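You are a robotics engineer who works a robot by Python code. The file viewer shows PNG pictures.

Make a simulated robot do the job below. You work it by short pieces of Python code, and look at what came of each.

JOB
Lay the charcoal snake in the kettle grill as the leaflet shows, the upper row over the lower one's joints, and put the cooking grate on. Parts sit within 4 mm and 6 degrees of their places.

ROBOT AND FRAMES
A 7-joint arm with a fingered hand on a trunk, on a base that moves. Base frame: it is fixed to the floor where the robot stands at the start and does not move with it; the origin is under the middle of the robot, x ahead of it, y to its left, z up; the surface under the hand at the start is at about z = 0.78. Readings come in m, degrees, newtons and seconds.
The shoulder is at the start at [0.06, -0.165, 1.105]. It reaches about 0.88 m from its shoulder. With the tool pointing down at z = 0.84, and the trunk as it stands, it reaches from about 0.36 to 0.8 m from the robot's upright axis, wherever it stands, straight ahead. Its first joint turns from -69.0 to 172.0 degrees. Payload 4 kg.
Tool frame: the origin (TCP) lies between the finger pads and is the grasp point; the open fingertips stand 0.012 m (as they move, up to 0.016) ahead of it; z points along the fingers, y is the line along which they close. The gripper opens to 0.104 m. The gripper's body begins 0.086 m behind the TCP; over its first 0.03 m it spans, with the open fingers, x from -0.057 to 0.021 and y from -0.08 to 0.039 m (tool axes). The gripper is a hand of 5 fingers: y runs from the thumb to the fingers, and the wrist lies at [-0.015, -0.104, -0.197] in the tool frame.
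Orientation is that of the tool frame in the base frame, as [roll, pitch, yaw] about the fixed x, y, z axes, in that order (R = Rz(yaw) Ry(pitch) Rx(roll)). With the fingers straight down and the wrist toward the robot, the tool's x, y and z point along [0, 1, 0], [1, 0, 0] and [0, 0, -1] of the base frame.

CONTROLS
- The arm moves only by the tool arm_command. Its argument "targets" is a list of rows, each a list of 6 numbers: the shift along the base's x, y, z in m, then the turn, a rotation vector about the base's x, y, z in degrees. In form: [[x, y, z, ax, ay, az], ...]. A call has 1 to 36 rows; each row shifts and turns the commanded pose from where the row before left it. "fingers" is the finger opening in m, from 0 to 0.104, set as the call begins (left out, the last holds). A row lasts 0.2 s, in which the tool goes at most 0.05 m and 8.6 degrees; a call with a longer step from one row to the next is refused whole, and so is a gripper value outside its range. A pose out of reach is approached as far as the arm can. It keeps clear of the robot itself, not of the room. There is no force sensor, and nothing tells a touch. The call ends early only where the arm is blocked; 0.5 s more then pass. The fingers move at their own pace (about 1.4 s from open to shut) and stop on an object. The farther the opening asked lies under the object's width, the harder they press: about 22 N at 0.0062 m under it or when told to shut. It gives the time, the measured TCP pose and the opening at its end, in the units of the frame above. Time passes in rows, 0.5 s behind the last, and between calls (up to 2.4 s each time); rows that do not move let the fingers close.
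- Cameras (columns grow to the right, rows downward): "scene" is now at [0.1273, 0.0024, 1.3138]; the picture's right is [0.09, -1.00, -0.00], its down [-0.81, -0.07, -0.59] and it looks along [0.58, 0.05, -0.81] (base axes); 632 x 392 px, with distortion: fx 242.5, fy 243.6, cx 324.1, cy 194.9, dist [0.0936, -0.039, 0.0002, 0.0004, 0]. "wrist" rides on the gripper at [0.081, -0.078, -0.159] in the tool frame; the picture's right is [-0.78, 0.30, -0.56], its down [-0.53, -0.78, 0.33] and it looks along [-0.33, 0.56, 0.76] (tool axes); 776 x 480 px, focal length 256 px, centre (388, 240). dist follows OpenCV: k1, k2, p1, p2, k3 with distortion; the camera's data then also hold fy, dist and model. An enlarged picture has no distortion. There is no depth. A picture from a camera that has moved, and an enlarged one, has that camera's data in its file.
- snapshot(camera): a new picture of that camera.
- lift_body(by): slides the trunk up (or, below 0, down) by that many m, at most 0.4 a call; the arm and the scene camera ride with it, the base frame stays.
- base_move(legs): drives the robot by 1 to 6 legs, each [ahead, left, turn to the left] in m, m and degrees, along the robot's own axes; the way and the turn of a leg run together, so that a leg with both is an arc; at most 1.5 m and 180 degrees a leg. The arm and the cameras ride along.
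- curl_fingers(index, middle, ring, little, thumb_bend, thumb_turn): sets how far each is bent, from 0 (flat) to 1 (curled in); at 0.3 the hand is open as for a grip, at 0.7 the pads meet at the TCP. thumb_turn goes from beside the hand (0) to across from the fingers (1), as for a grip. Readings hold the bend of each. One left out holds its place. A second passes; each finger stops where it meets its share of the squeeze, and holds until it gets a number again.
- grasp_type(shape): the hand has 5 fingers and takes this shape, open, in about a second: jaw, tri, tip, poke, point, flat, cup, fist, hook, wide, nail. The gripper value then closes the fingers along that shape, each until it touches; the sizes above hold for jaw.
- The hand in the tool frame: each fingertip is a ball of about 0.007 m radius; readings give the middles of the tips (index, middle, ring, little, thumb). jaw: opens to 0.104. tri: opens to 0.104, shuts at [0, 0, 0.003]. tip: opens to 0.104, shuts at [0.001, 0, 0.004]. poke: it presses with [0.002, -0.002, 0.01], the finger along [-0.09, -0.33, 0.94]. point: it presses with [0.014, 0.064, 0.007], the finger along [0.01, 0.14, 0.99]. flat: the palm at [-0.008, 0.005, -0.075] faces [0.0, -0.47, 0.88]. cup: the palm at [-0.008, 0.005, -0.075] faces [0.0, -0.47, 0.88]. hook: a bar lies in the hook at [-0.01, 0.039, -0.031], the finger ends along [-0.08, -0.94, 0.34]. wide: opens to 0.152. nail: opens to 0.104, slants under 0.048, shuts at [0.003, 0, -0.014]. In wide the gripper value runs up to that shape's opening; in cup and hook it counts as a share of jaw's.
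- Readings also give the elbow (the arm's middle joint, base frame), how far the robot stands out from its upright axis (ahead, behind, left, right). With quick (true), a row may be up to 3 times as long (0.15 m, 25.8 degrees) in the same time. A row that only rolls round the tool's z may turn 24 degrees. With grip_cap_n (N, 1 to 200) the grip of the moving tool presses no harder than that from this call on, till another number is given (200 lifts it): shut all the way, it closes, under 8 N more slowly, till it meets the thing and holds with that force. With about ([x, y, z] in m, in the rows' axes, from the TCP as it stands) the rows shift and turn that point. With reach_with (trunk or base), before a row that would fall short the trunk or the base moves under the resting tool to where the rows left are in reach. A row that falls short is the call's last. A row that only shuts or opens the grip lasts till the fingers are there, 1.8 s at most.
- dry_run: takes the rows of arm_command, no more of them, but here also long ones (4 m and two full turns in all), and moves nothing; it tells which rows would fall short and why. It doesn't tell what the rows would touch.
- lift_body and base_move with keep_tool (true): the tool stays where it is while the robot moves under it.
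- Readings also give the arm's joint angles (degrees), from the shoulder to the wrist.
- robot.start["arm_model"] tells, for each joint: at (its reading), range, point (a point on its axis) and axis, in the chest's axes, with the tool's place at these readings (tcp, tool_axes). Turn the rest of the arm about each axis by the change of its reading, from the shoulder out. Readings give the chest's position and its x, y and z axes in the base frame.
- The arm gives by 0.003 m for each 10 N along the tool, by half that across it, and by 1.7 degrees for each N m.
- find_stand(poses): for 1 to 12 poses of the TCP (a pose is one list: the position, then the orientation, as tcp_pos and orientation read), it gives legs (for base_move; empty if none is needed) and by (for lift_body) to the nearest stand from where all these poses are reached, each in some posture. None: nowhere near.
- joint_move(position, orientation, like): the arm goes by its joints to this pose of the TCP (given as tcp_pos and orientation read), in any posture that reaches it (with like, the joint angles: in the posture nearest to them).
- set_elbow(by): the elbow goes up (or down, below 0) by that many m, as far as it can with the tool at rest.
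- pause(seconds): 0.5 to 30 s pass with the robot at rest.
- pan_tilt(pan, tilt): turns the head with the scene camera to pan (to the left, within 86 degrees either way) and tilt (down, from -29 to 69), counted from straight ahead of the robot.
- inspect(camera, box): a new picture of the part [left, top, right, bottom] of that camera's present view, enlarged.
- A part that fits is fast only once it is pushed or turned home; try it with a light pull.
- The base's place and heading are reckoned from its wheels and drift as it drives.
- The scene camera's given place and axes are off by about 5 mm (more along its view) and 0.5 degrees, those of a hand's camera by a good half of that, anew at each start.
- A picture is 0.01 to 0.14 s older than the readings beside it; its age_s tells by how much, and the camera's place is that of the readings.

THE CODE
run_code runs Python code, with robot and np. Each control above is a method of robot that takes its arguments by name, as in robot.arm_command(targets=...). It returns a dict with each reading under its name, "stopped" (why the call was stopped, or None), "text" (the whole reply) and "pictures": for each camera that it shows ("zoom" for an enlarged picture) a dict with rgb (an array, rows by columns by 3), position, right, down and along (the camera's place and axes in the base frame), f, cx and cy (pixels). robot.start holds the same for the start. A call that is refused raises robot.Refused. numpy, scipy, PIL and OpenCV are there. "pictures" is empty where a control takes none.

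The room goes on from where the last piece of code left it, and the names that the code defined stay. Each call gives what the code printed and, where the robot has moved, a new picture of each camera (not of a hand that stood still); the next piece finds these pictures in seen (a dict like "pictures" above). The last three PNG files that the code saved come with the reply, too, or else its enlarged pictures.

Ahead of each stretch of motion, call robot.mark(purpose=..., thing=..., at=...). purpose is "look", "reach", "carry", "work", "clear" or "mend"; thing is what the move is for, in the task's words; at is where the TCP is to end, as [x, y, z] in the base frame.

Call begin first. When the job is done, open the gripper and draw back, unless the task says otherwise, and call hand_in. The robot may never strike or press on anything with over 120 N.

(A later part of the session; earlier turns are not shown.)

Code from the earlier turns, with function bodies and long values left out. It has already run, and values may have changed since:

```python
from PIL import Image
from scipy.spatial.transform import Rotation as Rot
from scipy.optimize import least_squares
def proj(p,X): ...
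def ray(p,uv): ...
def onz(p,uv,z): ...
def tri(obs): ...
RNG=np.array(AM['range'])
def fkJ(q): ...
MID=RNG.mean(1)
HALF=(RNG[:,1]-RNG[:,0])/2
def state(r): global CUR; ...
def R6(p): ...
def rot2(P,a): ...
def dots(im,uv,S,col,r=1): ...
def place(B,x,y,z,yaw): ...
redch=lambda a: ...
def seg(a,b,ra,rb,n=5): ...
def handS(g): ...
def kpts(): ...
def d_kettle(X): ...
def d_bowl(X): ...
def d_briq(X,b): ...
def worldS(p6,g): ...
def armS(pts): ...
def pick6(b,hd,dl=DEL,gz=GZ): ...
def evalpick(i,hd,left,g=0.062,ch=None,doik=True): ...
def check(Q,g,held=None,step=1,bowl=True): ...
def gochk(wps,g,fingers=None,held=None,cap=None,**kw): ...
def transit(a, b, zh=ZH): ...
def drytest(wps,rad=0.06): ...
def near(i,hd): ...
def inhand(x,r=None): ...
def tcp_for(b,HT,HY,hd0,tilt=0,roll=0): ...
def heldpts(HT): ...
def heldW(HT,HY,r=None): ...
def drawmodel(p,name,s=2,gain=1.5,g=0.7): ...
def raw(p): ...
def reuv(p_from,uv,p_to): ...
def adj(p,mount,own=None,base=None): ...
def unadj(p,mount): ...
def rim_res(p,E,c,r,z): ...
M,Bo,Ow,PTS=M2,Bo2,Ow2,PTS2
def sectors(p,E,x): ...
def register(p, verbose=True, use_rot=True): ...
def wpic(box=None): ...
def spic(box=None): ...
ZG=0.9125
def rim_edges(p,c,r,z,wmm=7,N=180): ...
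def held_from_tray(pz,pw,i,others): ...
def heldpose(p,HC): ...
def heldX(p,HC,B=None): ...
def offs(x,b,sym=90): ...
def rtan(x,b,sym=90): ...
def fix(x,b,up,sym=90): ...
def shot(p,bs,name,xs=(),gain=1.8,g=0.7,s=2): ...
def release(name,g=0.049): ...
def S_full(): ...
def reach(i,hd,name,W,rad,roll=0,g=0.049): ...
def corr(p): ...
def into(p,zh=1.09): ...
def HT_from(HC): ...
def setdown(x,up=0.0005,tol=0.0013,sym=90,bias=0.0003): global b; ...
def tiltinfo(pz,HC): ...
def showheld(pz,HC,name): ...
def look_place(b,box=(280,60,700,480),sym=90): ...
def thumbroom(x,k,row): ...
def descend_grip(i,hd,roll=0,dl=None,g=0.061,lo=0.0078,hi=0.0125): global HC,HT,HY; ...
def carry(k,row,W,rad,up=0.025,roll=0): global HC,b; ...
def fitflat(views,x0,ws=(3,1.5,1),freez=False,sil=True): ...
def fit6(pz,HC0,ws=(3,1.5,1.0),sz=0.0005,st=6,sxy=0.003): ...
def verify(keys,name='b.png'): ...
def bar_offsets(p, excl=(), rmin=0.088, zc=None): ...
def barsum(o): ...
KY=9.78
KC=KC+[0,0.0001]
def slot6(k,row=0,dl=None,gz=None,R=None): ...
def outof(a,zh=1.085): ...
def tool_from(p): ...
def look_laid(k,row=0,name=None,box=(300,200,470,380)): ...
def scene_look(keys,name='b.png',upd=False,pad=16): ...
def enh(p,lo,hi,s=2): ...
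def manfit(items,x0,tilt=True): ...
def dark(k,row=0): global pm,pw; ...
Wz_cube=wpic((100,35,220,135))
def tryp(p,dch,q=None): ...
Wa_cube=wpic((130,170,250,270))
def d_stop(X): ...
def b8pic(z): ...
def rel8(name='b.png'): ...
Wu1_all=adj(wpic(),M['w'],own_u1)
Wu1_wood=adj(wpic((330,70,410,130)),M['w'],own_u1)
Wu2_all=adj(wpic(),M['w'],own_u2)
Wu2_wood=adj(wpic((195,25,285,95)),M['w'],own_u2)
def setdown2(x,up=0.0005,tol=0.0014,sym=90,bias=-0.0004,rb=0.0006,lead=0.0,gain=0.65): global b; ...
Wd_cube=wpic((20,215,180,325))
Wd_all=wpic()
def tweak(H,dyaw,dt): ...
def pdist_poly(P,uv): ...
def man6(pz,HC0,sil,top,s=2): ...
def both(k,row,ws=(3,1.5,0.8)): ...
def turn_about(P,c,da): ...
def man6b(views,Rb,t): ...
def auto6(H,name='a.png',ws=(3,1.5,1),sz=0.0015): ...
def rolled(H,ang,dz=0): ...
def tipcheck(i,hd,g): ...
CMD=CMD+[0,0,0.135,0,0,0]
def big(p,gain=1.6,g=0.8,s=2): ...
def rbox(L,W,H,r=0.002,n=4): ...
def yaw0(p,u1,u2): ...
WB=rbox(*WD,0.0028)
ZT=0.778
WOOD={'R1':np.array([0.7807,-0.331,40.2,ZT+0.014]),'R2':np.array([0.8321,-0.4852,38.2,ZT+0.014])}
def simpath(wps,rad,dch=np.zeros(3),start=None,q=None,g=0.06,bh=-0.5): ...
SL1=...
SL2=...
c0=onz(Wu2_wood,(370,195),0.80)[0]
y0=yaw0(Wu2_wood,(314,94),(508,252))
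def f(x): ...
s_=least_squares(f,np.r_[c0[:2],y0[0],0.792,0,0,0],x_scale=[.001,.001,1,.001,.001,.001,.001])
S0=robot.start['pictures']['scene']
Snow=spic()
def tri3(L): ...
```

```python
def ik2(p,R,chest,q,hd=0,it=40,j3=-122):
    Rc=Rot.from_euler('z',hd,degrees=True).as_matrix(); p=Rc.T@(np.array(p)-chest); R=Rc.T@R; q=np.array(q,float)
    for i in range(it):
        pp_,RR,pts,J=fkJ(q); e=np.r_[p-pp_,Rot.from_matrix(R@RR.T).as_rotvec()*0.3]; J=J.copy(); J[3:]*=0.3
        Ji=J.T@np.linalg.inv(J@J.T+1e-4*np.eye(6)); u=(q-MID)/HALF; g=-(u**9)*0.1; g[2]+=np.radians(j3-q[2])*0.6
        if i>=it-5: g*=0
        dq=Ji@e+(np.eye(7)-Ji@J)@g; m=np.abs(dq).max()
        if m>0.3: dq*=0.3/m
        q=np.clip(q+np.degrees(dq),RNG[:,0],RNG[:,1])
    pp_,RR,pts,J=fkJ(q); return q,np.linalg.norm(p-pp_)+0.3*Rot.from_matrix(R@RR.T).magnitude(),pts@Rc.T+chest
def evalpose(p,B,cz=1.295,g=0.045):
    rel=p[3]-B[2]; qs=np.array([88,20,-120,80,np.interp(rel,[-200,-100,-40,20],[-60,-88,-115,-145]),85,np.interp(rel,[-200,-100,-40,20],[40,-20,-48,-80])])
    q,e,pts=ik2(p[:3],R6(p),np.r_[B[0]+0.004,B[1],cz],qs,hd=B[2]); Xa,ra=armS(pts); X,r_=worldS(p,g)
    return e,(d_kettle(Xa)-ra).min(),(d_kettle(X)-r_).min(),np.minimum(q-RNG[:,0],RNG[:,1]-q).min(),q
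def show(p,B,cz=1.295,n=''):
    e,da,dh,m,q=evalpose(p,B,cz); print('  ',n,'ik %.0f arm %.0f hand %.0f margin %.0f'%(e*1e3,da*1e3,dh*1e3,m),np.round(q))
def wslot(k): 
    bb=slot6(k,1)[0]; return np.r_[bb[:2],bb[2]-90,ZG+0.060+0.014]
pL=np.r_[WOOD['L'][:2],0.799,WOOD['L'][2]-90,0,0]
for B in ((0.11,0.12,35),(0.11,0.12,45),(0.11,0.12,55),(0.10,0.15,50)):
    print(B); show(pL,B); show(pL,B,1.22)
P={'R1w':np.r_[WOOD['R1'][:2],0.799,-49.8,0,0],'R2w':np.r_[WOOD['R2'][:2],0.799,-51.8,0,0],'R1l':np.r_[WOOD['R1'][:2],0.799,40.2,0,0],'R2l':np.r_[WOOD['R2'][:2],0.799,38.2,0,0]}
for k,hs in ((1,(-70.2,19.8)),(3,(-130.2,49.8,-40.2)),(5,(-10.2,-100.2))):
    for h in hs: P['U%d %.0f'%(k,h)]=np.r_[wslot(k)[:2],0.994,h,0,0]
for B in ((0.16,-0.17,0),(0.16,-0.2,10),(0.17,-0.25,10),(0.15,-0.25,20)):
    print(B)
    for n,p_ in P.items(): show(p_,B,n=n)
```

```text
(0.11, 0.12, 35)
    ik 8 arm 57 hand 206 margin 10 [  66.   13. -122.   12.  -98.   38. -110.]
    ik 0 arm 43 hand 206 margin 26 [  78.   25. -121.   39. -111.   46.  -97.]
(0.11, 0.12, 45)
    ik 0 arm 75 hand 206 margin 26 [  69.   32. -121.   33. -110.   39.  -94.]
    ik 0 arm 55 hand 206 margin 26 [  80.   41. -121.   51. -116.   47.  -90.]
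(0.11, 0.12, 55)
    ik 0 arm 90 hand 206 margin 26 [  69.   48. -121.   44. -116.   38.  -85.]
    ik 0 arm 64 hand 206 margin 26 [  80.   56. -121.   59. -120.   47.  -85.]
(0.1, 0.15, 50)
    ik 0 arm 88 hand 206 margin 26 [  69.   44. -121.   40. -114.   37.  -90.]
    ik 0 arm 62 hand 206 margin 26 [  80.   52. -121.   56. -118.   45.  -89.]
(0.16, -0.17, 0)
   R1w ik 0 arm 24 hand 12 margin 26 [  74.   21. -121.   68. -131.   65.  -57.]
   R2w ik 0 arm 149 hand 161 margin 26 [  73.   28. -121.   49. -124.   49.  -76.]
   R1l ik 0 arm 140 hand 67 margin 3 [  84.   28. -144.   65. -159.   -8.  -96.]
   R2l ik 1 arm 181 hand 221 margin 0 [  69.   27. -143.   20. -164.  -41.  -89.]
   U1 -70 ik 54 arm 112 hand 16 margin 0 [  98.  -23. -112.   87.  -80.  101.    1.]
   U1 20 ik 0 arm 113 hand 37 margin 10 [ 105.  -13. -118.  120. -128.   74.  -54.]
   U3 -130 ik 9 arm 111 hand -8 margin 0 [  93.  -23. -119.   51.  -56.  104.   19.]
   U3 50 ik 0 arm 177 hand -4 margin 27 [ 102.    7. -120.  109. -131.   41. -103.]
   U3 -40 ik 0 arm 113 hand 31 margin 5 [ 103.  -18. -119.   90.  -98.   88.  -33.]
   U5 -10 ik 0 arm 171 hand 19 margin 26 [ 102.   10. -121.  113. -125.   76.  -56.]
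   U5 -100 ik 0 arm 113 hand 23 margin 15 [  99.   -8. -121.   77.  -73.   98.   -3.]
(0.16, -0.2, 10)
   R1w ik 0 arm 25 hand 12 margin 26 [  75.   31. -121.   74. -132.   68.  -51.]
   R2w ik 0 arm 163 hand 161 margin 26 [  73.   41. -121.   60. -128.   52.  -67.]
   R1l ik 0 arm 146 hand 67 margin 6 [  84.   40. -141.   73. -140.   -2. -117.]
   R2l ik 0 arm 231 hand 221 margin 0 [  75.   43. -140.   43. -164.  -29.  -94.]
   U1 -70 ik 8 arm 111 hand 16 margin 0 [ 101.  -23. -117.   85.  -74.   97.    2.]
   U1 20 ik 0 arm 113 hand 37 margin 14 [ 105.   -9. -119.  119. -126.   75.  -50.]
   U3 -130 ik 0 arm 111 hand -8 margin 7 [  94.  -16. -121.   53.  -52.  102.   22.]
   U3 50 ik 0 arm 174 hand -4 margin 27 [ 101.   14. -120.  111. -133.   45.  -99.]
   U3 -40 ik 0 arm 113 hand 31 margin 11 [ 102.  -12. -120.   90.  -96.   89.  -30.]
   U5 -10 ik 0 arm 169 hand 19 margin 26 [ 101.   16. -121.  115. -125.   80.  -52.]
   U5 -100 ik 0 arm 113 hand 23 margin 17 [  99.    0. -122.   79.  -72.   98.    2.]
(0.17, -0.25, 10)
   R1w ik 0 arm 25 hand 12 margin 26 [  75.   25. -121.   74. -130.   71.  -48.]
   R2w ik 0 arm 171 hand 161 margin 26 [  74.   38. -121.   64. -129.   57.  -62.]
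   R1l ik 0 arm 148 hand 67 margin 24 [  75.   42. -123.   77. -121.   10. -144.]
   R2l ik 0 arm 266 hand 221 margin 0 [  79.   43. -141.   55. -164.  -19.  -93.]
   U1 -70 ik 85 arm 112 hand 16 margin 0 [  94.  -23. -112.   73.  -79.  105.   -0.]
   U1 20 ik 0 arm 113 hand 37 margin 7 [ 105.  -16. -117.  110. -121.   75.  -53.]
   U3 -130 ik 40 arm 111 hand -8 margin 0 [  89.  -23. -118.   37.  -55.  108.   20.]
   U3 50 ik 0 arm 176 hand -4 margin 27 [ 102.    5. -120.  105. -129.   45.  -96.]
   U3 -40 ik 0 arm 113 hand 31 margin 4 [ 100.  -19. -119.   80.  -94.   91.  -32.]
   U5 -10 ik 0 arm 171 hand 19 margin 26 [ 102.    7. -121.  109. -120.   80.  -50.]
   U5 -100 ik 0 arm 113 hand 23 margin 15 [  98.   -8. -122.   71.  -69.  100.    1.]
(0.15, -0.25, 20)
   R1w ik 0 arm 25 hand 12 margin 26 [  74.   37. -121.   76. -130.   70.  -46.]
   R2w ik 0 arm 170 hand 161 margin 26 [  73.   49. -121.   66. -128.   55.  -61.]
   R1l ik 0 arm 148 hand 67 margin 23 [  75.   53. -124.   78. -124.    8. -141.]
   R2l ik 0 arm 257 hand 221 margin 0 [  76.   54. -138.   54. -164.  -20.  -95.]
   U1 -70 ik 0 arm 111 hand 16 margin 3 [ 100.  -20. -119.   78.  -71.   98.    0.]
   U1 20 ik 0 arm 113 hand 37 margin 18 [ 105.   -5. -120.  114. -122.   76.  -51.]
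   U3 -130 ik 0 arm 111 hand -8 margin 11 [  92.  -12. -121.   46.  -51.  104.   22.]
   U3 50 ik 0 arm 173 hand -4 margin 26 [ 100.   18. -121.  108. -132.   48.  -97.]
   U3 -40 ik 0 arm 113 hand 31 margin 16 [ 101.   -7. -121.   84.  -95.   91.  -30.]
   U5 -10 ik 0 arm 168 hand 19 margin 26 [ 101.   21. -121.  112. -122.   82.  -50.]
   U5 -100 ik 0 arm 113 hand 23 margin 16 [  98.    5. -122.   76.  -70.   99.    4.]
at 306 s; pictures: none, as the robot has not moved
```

```python
for B in ((0.15,-0.22,25),(0.14,-0.25,30),(0.12,-0.28,30),(0.15,-0.30,35),(0.12,-0.2,35)):
    print(B)
    for n in ('R2w','U1 -70','U3 -40','U5 -10'): show(P[n],B,n=n)
    for cz in (1.295,1.2,1.13): show(P['R1l'],B,cz,n='R1l %.2f'%cz); 
    for cz in (1.2,): show(P['R2l'],B,cz,n='R2l %.2f'%cz); show(P['U3 -40'],B,cz,n='U3 %.2f'%cz)
print('U1 from the left stands')
for B in ((0.11,0.12,45),(0.0756,-0.065,0),(0.05,0.0,10)):
    show(P['U1 -70'],B,n=str(B))
```

```text
(0.15, -0.22, 25)
   R2w ik 0 arm 167 hand 161 margin 26 [  72.   58. -121.   68. -129.   52.  -61.]
   U1 -70 ik 0 arm 111 hand 16 margin 12 [ 103.  -11. -121.   89.  -71.   95.    6.]
   U3 -40 ik 0 arm 113 hand 31 margin 23 [ 102.    3. -121.   95.  -97.   92.  -25.]
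   U5 -10 ik 0 arm 165 hand 19 margin 24 [ 100.   33. -121.  120. -127.   86.  -50.]
   R1l 1.29 ik 0 arm 148 hand 67 margin 19 [  76.   62. -128.   80. -128.    3. -137.]
   R1l 1.20 ik 0 arm 148 hand 67 margin 7 [  86.   73. -122.   92. -104.   18. -165.]
   R1l 1.13 ik 0 arm 134 hand 67 margin 2 [  96.   78. -121.   99.  -99.   29. -170.]
   R2l 1.20 ik 473 arm 176 hand 221 margin 0 [ 122.   74. -147.   72. -164.  -28.  -77.]
   U3 1.20 ik 0 arm 113 hand 31 margin 24 [ 116.    4. -121.   98.  -84.   91.  -30.]
(0.14, -0.25, 30)
   R2w ik 0 arm 170 hand 161 margin 26 [  71.   61. -121.   68. -128.   53.  -58.]
   U1 -70 ik 0 arm 111 hand 16 margin 15 [ 101.   -8. -121.   84.  -70.   96.    4.]
   U3 -40 ik 0 arm 113 hand 31 margin 22 [ 101.    6. -121.   91.  -96.   93.  -27.]
   U5 -10 ik 0 arm 165 hand 19 margin 26 [ 100.   35. -121.  117. -125.   86.  -50.]
   R1l 1.29 ik 0 arm 148 hand 67 margin 26 [  71.   65. -121.   80. -132.    6. -132.]
   R1l 1.20 ik 0 arm 148 hand 67 margin 15 [  86.   75. -121.   93. -110.   18. -157.]
   R1l 1.13 ik 0 arm 146 hand 67 margin 7 [  96.   81. -121.   99. -103.   29. -165.]
   R2l 1.20 ik 332 arm 186 hand 221 margin 0 [  59.   80.  -91.   66.  -50.   29. -172.]
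   U3 1.20 ik 0 arm 113 hand 31 margin 22 [ 114.    6. -122.   93.  -85.   93.  -31.]
(0.12, -0.28, 30)
   R2w ik 0 arm 169 hand 161 margin 26 [  71.   55. -121.   63. -125.   54.  -60.]
   U1 -70 ik 0 arm 111 hand 16 margin 12 [  99.  -11. -121.   74.  -72.   98.   -2.]
   U3 -40 ik 0 arm 113 hand 31 margin 23 [  99.    2. -121.   81.  -96.   92.  -32.]
   U5 -10 ik 0 arm 166 hand 19 margin 26 [ 100.   30. -121.  110. -123.   83.  -53.]
   R1l 1.29 ik 0 arm 148 hand 67 margin 23 [  74.   60. -124.   76. -124.    6. -137.]
   R1l 1.20 ik 0 arm 148 hand 67 margin 16 [  86.   70. -121.   89. -108.   19. -156.]
   R1l 1.13 ik 0 arm 148 hand 67 margin 10 [  96.   75. -121.   95. -102.   29. -162.]
   R2l 1.20 ik 508 arm 214 hand 221 margin 0 [ 124.   73. -147.   73. -164.  -25.  -72.]
   U3 1.20 ik 0 arm 113 hand 31 margin 21 [ 112.    3. -121.   84.  -85.   94.  -37.]
(0.15, -0.3, 35)
   R2w ik 0 arm 174 hand 161 margin 26 [  71.   63. -121.   74. -130.   57.  -52.]
   U1 -70 ik 0 arm 111 hand 16 margin 13 [  99.  -10. -121.   75.  -69.   98.    2.]
   U3 -40 ik 0 arm 113 hand 31 margin 22 [ 100.    4. -121.   84.  -94.   93.  -27.]
   U5 -10 ik 0 arm 165 hand 19 margin 26 [ 100.   32. -121.  114. -122.   87.  -47.]
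   R1l 1.29 ik 0 arm 148 hand 67 margin 11 [  67.   68. -116.   85. -153.   12. -111.]
   R1l 1.20 ik 0 arm 148 hand 67 margin 26 [  85.   78. -121.   98. -126.   21. -139.]
   R1l 1.13 ik 0 arm 148 hand 67 margin 21 [  96.   84. -121.  104. -114.   32. -151.]
   R2l 1.20 ik 247 arm 200 hand 221 margin 0 [  71.   86. -107.   78.  -59.   20. -172.]
   U3 1.20 ik 0 arm 113 hand 31 margin 20 [ 113.    4. -122.   87.  -83.   95.  -32.]
(0.12, -0.2, 35)
   R2w ik 0 arm 157 hand 161 margin 26 [  68.   68. -121.   62. -124.   45.  -64.]
   U1 -70 ik 0 arm 111 hand 16 margin 20 [ 102.    7. -122.   98.  -75.   95.    9.]
   U3 -40 ik 0 arm 113 hand 31 margin 21 [ 101.   22. -122.  102. -102.   94.  -25.]
   U5 -10 ik 0 arm 160 hand 19 margin 20 [  99.   52. -121.  124. -132.   86.  -55.]
   R1l 1.29 ik 0 arm 143 hand 67 margin 14 [  76.   72. -132.   75. -150.   -5. -112.]
   R1l 1.20 ik 93 arm 147 hand 67 margin 0 [  81.   85. -118.   88.  -83.   17. -172.]
   R1l 1.13 ik 75 arm 115 hand 67 margin 0 [  97.   92. -121.   94.  -89.   30. -172.]
   R2l 1.20 ik 475 arm 154 hand 221 margin 0 [  53.   79.  -91.   44.  -25.   40. -172.]
   U3 1.20 ik 0 arm 113 hand 31 margin 19 [ 115.   22. -122.  105.  -91.   96.  -29.]
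U1 from the left stands
   (0.11, 0.12, 45) ik 76 arm 93 hand 16 margin 0 [  88.   88. -121.  144. -118.  112.    3.]
   (0.0756, -0.065, 0) ik 0 arm 111 hand 16 margin 12 [ 104.  -11. -121.   97.  -83.   92.   -8.]
   (0.05, 0.0, 10) ik 0 arm 111 hand 16 margin 20 [ 103.   13. -122.  110.  -92.   95.   -5.]
at 306 s; pictures: none, as the robot has not moved
```

```python
print(robot.find_stand(poses=[[*map(float,pL[:3]),180.0,0.0,float(pL[3]+90)]])['text'][:400])
```

```text
legs: [[0.15, 0.15, 0.0], [0.0, 0.0, 30.0]]
by: -0.3
at 306 s; pictures: scene, wrist
```

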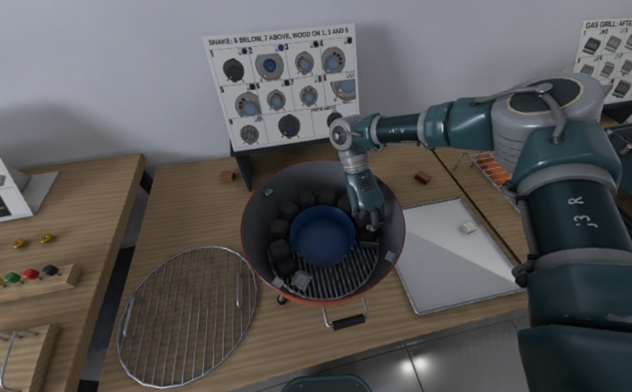

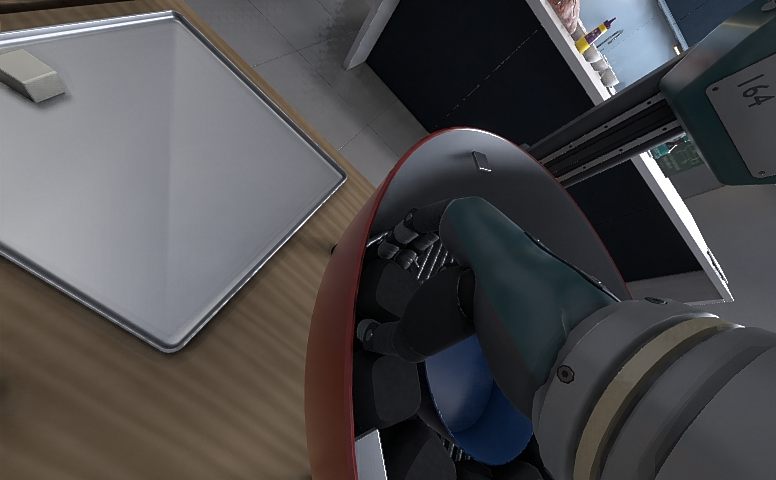

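```python
robot.mark(purpose='reach',thing='wood chunk for briquette 1',at=list(map(float,pL[:3])))
a=CMD.copy(); o=np.r_[rot2(np.array([0.0002,0.0008]),a[3]),0,0,0,0]
gochk([a+o+[0,0,0.014,0,0,0],np.r_[a[:2]+o[:2],1.01,a[3:]],np.r_[0.565,-0.20,1.10,a[3]+25,0,0],[0.598,-0.33,1.11,-58,0,0]],0.049,rad=[0.006,0.03,0.06],v0=0.01,v1=0.02)
verify([(k,1) for k in range(1,8)])
Sq,own_C=register(spic((240,160,405,315)),verbose=True); SC_kettle=Sq
uv=proj(S_full(),np.array([PTS['s1'],PTS['s3']]).mean(0))[0]; SC_seat=adj(spic([float(v) for v in (uv[0]-22,uv[1]-20,uv[0]+18,uv[1]+14)]),M['s'],own_C)
SC_grate=adj(spic((112,240,266,390)),M['s'],own_C); SC_hr=adj(spic((220,265,262,318)),M['s'],own_C); SC_hl=adj(spic((112,290,152,345)),M['s'],own_C)
big(SC_seat,1.8,0.8).save('a.png')
```

```text
rows 16 ik 0 hand 27 arm 84 held 1000 bowl 26 | every row is in reach | q [ 118.   53. -123.  114. -112.   90.  -63.]
at [  0.5972  -0.3284   1.107  -58.0991   0.5     -0.1   ] err mm [-0.8  1.6 -3. ] [-0.1  0.5 -0.1] gap 0.0471 q [120.0, 50.9, -125.8, 114.4, -111.5, 89.5, -61.0] elb [0.3339, -0.4834, 1.3991] t 310.3
(1, 1) radial -0.8, along snake -0.3, yaw -0.6, z 0.0
(2, 1) radial -1.1, along snake -0.1, yaw -0.3, z 0.0
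(3, 1) radial 0.8, along snake 0.4, yaw 0.8, z 0.0
(4, 1) radial -0.6, along snake -0.1, yaw 0.9, z 0.0
(5, 1) radial 0.3, along snake -0.1, yaw -0.9, z 0.0
(6, 1) radial 0.1, along snake -1.0, yaw 1.2, z 0.0
(7, 1) radial 2.1, along snake -0.2, yaw -1.5, z 0.0
reg [-0.   0.2 -0.1] [-0.01  0.    0.01] 165 |  -0.1  -0.1   0.0   0.1   0.1   0.0  -0.2  -0.2   0.2   0.1   0.1   0.1  -0.0  -0.1  -0.1   0.1   0.1     .
at 310 s; pictures: scene, wrist, b.png, a.png
```

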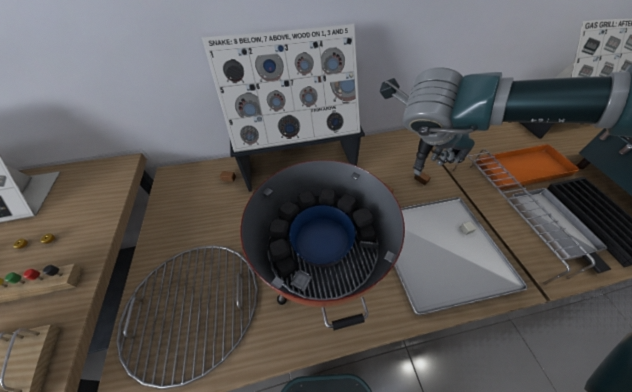

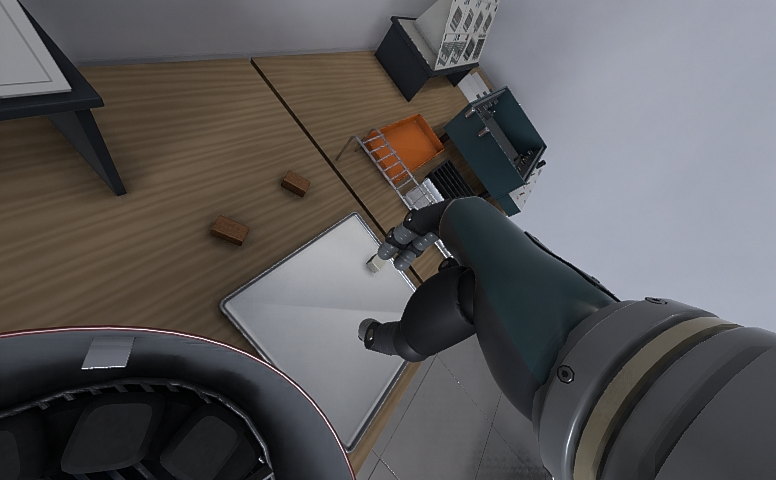

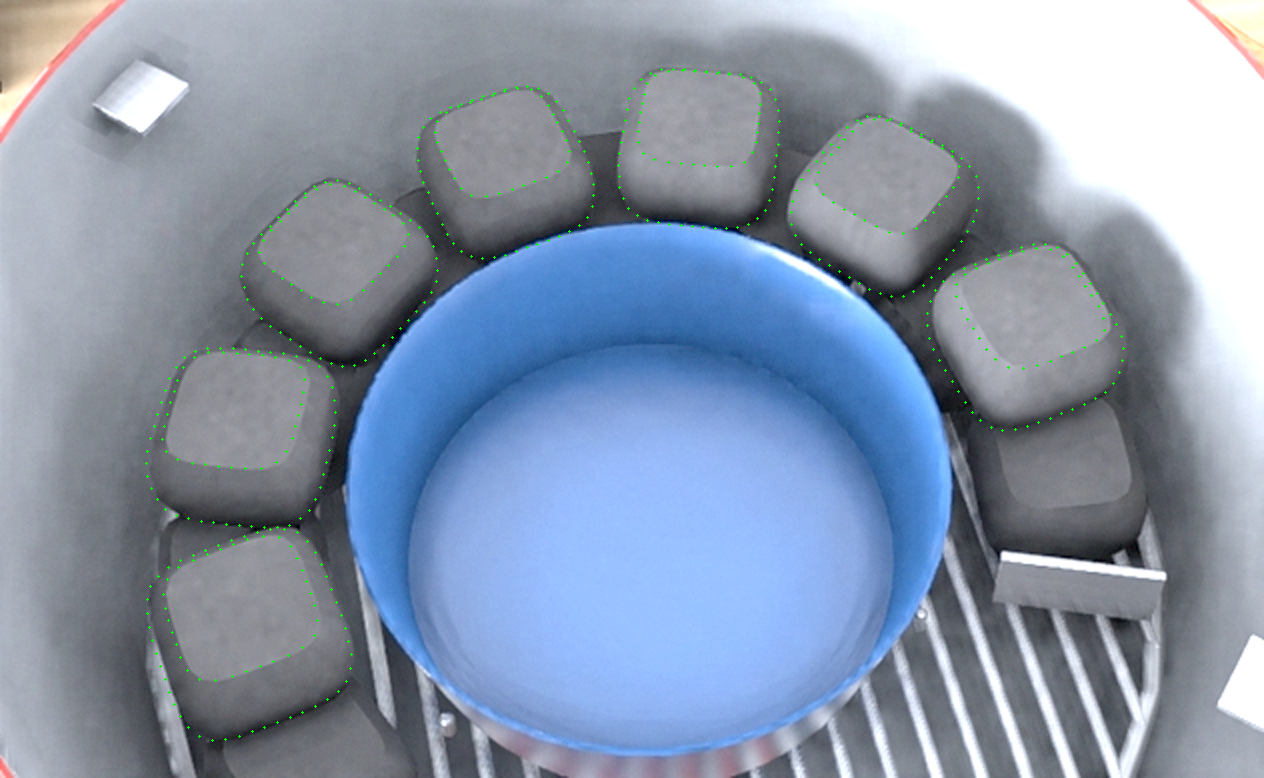

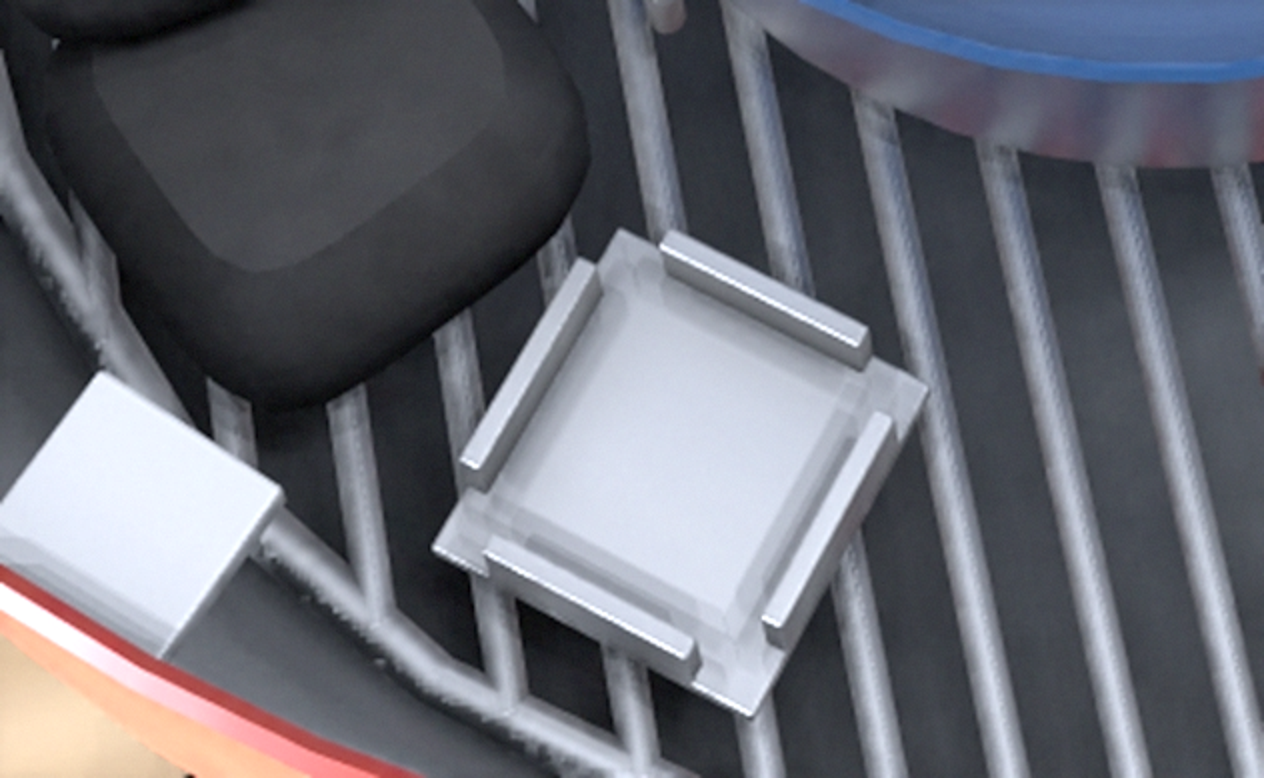

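```python
pc=[(621,228),(928,387),(750,715),(432,548)]
Pc=np.array([onz(SC_seat,np.array(u)/2,0.9145)[0] for u in pc]); print(Pc,[np.linalg.norm(Pc[i]-Pc[i-1]).round(4) for i in range(4)])
cs=Pc.mean(0); print('seat centre',cs,'r',np.linalg.norm(cs[:2]-KC),'ang',np.degrees(np.arctan2(*(cs[:2]-KC)[::-1]))-KY, 'yaw',[np.degrees(np.arctan2(*(Pc[i]-Pc[i-1])[1::-1])).round(1) for i in range(4)])
tops=[[(672,229),(868,328),(857,347),(661,245)],[(580,257),(597,265),(478,468),(460,459)],[(495,535),(695,640),(683,658),(484,552)],[(876,410),(893,418),(779,627),(762,618)]]
for z in (0.918,0.9195,0.921):
    T=np.array([[onz(SC_seat,np.array(u)/2,z)[0] for u in w] for w in tops]); L_=np.array([[rot2(v[:2]-cs[:2],-150) for v in w] for w in T])*1e3; print(z,np.round(L_.reshape(4,8),1))
big(Wd_cube,1.3).save('a.png'); big(Wa_cube,1.3).save('b.png'); big(SC_grate,1.3).save('c.png')
```

```text
[[ 0.444  -0.0171  0.9145]
 [ 0.4249 -0.0491  0.9145]
 [ 0.3927 -0.0303  0.9145]
 [ 0.4115  0.0021  0.9145]] [np.float64(0.0378), np.float64(0.0373), np.float64(0.0373), np.float64(0.0374)]
seat centre [ 0.4183 -0.0236  0.9145] r 0.11609152277571246 ang 140.05473691697543 yaw [np.float64(-30.5), np.float64(-120.8), np.float64(149.7), np.float64(59.9)]
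0.918 [[-20.3 -12.6 -20.1  11.  -17.9  10.9 -18.3 -12.8]
 [-13.4 -19.8 -13.4 -17.8  10.5 -17.9  10.5 -20.1]
 [ 15.6 -12.8  15.6  10.7  17.7  10.5  17.5 -12.9]
 [-13.   15.9 -13.   17.9  10.7  17.7  10.7  15.7]]
0.9195 [[-19.8 -12.2 -19.7  11.3 -17.4  11.3 -17.8 -12.4]
 [-12.9 -19.4 -13.  -17.4  10.8 -17.5  10.9 -19.6]
 [ 15.9 -12.4  16.   11.1  18.1  10.9  17.9 -12.5]
 [-12.5  16.2 -12.6  18.2  11.1  18.   11.1  16.1]]
0.921 [[-19.4 -11.8 -19.2  11.7 -17.   11.6 -17.4 -12. ]
 [-12.5 -19.  -12.5 -16.9  11.2 -17.1  11.3 -19.2]
 [ 16.3 -12.   16.4  11.4  18.4  11.2  18.3 -12.1]
 [-12.1  16.6 -12.1  18.5  11.5  18.4  11.5  16.4]]
at 310 s; pictures: a.png, b.png, c.png
```

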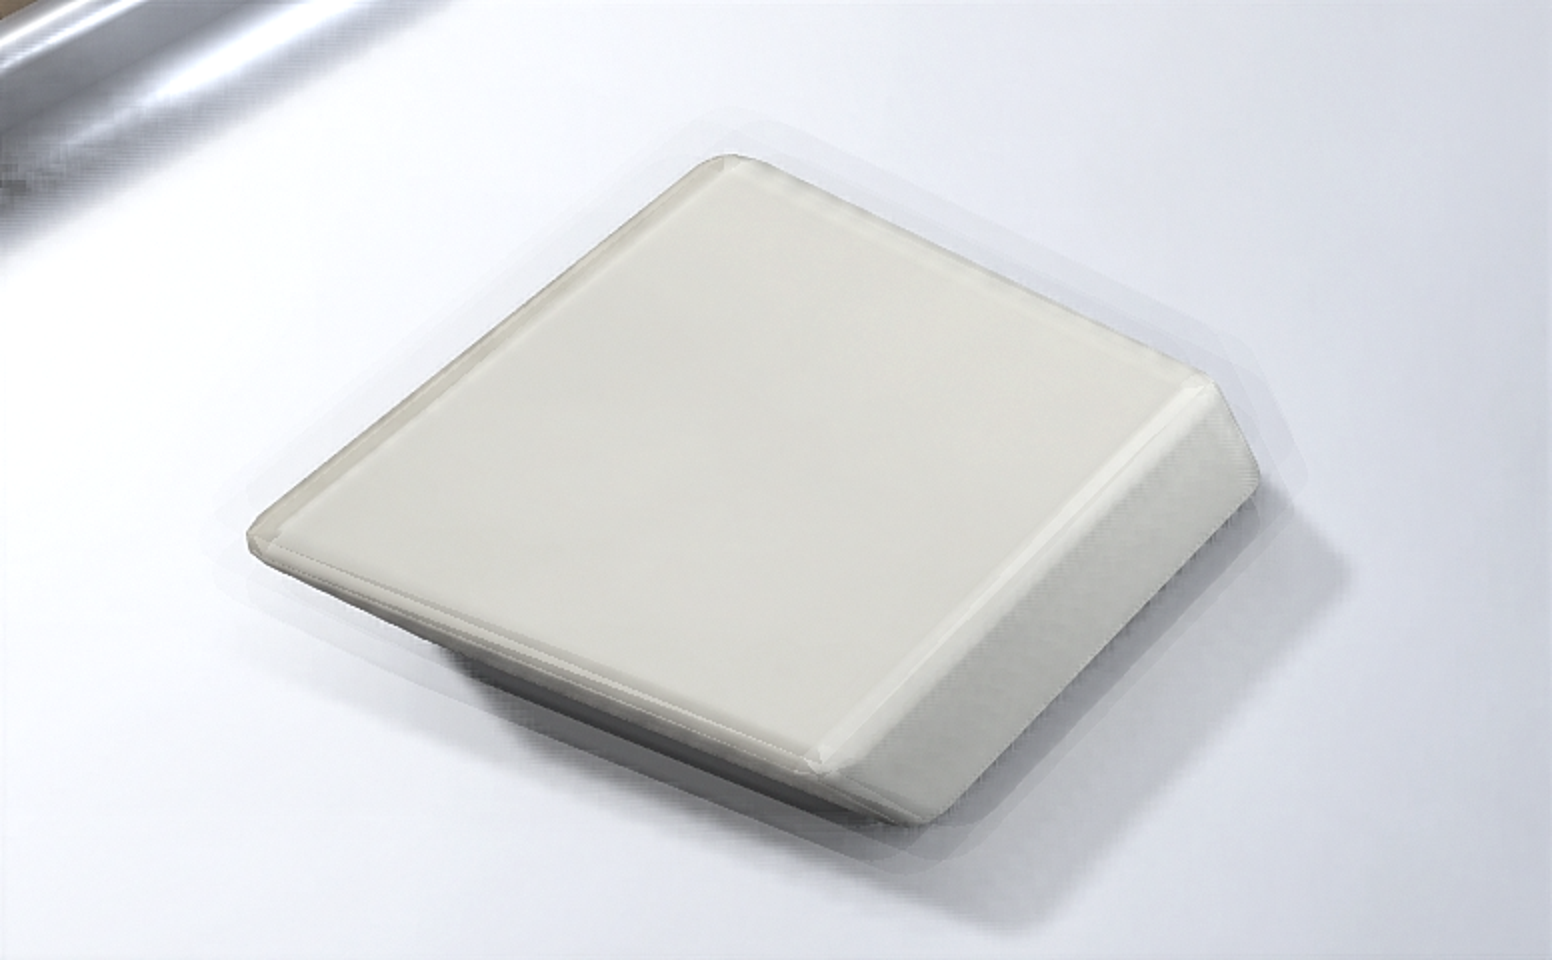

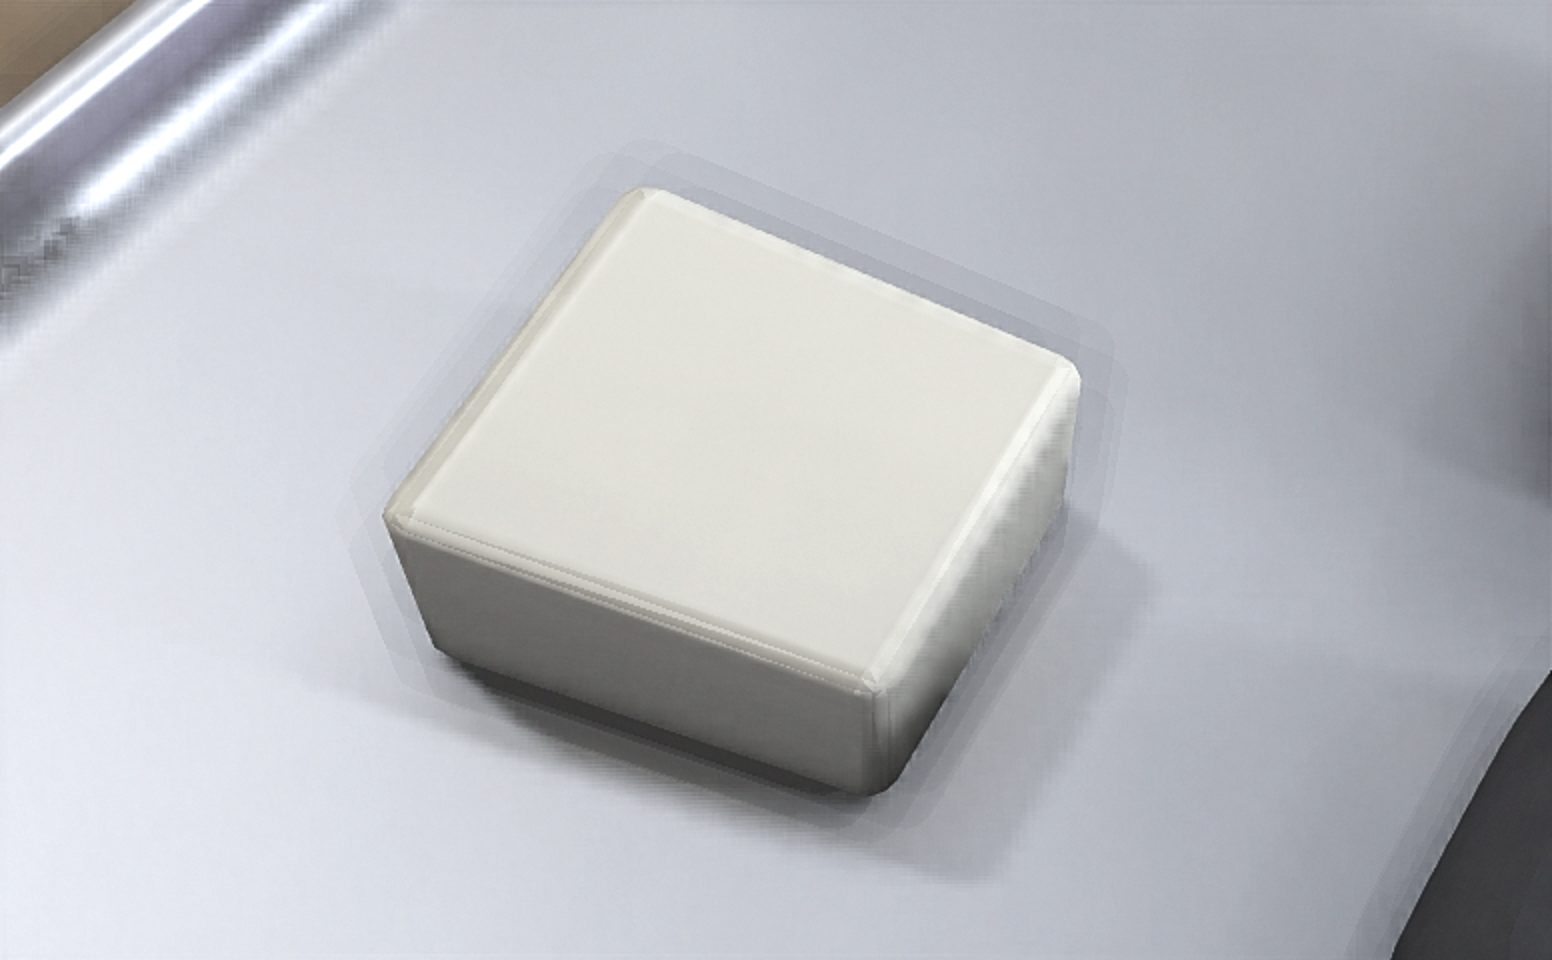

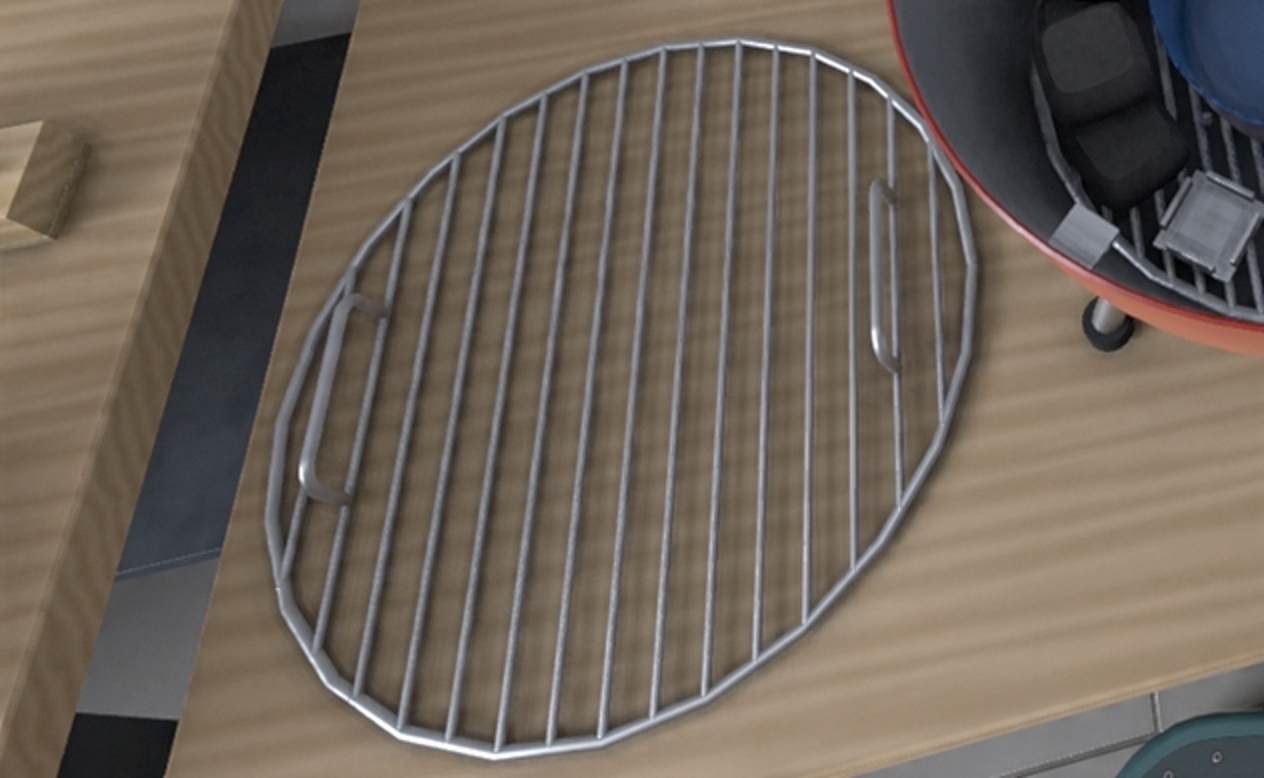

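```python
Sa=[(384,515),(500,360),(625,195),(650,187),(850,267),(1070,360),(1080,380),(1064,500),(980,640),(893,787),(870,795),(650,722),(440,652),(410,580)]
Sd=[(247,540),(255,520),(480,338),(705,160),(740,155),(950,252),(1205,373),(1235,420),(1258,478),(1100,656),(930,820),(905,823),(440,643),(262,566)]
Sz=[(408,360),(540,260),(664,172),(880,294),(1076,414),(1082,540),(1084,644),(990,736),(894,822),(680,726),(480,612),(440,480)]
c0=onz(Wa_cube,(365,217),0.803)[0]; y0=yaw0(Wa_cube,(325,94),(535,180)); print(c0,y0)
def f(x):
    Bx=rbox(x[0],x[1],x[2],x[3]); d=np.r_[x[7:13].reshape(2,3),[-x[7:10]-x[10:13]]]
    return np.r_[np.concatenate([pdist_poly(np.array(S)/2,proj(p,place(Bx,x[4],x[5],0.7817+x[2]/2,x[6])+d[i])) for i,(p,S) in enumerate(((Wa_cube,Sa),(Wd_cube,Sd),(Wz_cube,Sz)))]),d.ravel()/0.001]
s_=least_squares(f,np.r_[0.03,0.03,0.022,0.0015,c0[:2],y0[0],np.zeros(6)],x_scale=[.001]*6+[1]+[.001]*6); print(np.round(s_.x,4),np.round(s_.fun,1)); CUBEFIT=s_.x.copy()
# cooking grate
ring=[(740,42),(812,52),(872,82),(926,130),(958,190),(971,263),(966,345),(945,425),(907,500),(860,565),(806,626),(704,698),(603,742),(497,753),(400,735),(328,680),(283,600),(272,522),(282,425),(309,345),(352,272),(410,197),(500,119),(585,72),(663,48)]
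Rg=onz(SC_grate,np.array(ring)/2,0.781)[:,:2]; s_=least_squares(lambda x:np.linalg.norm(Rg-x[:2],axis=1)-x[2],[0.41,0.28,0.17]); print('ring',s_.x,np.round(s_.fun*1e3,1))
bars=[((408,205),(316,650)),((457,158),(357,695)),((502,122),(402,728)),((545,97),(450,738)),((585,77),(498,748)),((625,62),(551,743)),((663,50),(602,738)),((701,47),(653,716)),((739,43),(705,695)),((776,48),(756,660)),((812,55),(807,622)),((851,72),(854,570)),((890,100),(900,506)),((930,148),(943,420))]
for A,B_ in bars:
    a_=onz(SC_grate,np.array(A)/2,0.781)[0,:2]; b_=onz(SC_grate,np.array(B_)/2,0.781)[0,:2]; yw=np.degrees(np.arctan2(*(a_-b_)[::-1])); print(round(yw,1),round(rot2(0.5*(a_+b_)-s_.x[:2],-yw)[1]*1e3,1),end=' | ')
GR0=s_.x.copy()
print(); print('handle feet',[np.round(onz(SC_grate,np.array(u)/2,0.783)[0],4) for u in ((892,197),(896,370),(386,315),(347,500))])
print('handle top',tri([(SC_grate,np.array((877,181))/2),(Wu2_all,np.array((347,662))/2)]),tri([(SC_grate,np.array((875,340))/2),(Wu2_all,np.array((273,890))/2)]))
```

```text
[ 0.6004 -0.5605  0.803 ] (np.float64(106.67534426481386), np.float64(0.028305159486654387))
[  0.0298   0.0299   0.0261   0.0018   0.6016  -0.5583 106.4699  -0.0009   0.0005   0.0005   0.0015  -0.       0.0005] [ 1.1 -0.5 -0.2 -0.1  0.  -0.1 -0.3  0.9 -0.3  0.6 -0.2 -1.   0.4 -0.1 -0.   0.   0.4  0.1  0.1 -0.5 -0.2  0.  -0.6  2.5 -0.3 -1.5 -1.2  1.6 -0.1 -1.8  0.1
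  0.6  1.3 -1.   0.7 -0.4 -2.4  1.8  0.2 -0.  -0.9  0.5  0.5  1.5 -0.   0.5 -0.6 -0.5 -0.9]
ring [0.423  0.2873 0.1726] [-0.6  0.1 -0.9  0.5  0.8 -0.1 -0.2  0.5 -0.2 -0.9  0.3 -0.5  0.3 -0.4  1.   0.4  0.5 -0.4 -0.2  0.1 -1.2 -0.2  0.5  0.8  0.3]
9.7 132.4 | 9.8 110.3 | 9.9 88.2 | 9.7 66.2 | 9.7 44.7 | 9.8 22.1 | 9.9 0.4 | 9.7 -21.5 | 9.7 -43.8 | 9.7 -65.7 | 10.0 -87.6 | 9.7 -109.7 | 9.7 -131.9 | 9.9 -153.8 | 
handle feet [array([0.4917, 0.165 , 0.783 ]), array([0.4004, 0.1495, 0.783 ]), array([0.4448, 0.4237, 0.783 ]), array([0.357 , 0.4091, 0.783 ])]
handle top (array([0.4904, 0.1658, 0.8099]), array([0.3, 0.3])) (array([0.4046, 0.1491, 0.8228]), array([0.5, 0.5]))
at 310 s; pictures: none, as the robot has not moved
```

```python
CUBE=np.array([0.6016,-0.5583,16.5,0.7817+0.013]); SEAT=np.array([0.4183,-0.0236,149.8,0.9145+0.013]); GRATE=np.array([0.423,0.2873,9.8,0.781])
u_=np.array([np.cos(np.radians(10.7)),np.sin(np.radians(10.7)),0]); v_=np.array([-u_[1],u_[0],0])
STAND=np.array([[0.8248,0.1817,z]+u_*s+v_*0.006 for z in np.linspace(0.778,0.955,19) for s in np.linspace(0,0.17,18)]+[[0.8235,0.1987,z]+u_*s for z in (0.955,0.97) for s in np.linspace(-0.005,0.18,19)]+[[0.8235,0.1987,0.965]-v_*s for s in np.linspace(0,0.45,46)]+
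   [np.array([0.8127,0.1806,0.9837])+np.array([0.1578,0.0231,0.2536])*s-v_*w for s in np.linspace(0,1,30) for w in np.linspace(0,0.415,40)]+[[0.9,-0.2385,z]+u_*s for z in np.linspace(0.778,0.965,19) for s in np.linspace(0,0.17,18)])
def d_stand(X): return np.linalg.norm(X[:,None]-STAND[None],axis=2).min(1)
def arcleg(T):
    x_,y_,h_=CUR['robot x, y, heading']; th=T[2]-h_; d=rot2(np.array(T[:2])-[x_,y_],-h_-th/2)/np.sinc(np.radians(th)/2/np.pi); return [float(d[0]),float(d[1]),float(th)]
leg=arcleg((0.105,0.125,48)); print(leg)
B0=np.array(CUR['robot x, y, heading'])
r=state(robot.base_move(legs=[[0.4*v for v in leg]])); print(r['stopped'],r['robot x, y, heading'],'A',B0[:2]+rot2(0.4*np.array(leg[:2]),B0[2]+0.2*leg[2])*0.995,'B',B0[:2]+rot2(0.4*np.array(leg[:2]),B0[2]),r['clock'])
```

```text
[0.10666884605715833, 0.16719880453093408, 48.5]
None [0.1063, 0.0095, 19.0] A [0.1069 0.0073] B [0.1188 0.0013] 312.3
at 312 s; pictures: scene, wrist
```

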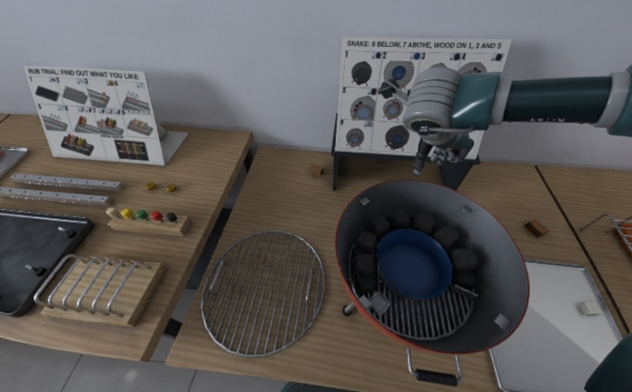

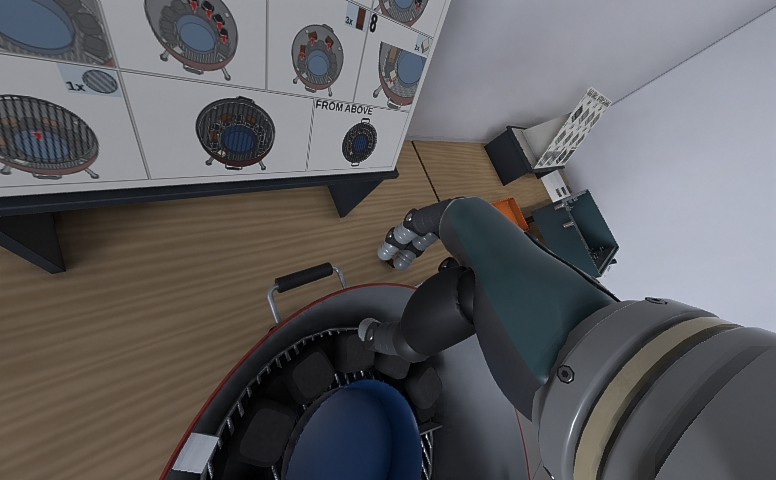

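```python
Lz1=wpic((325,112,395,172)); Lz2=wpic((280,10,375,100)); Lz3=wpic((185,90,285,176))
big(Lz1,1.9,0.8).save('a.png'); big(Lz2,1.7,0.8).save('b.png'); big(Lz3,1.9,0.8).save('c.png')
```

```text
at 312 s; pictures: a.png, b.png, c.png
```

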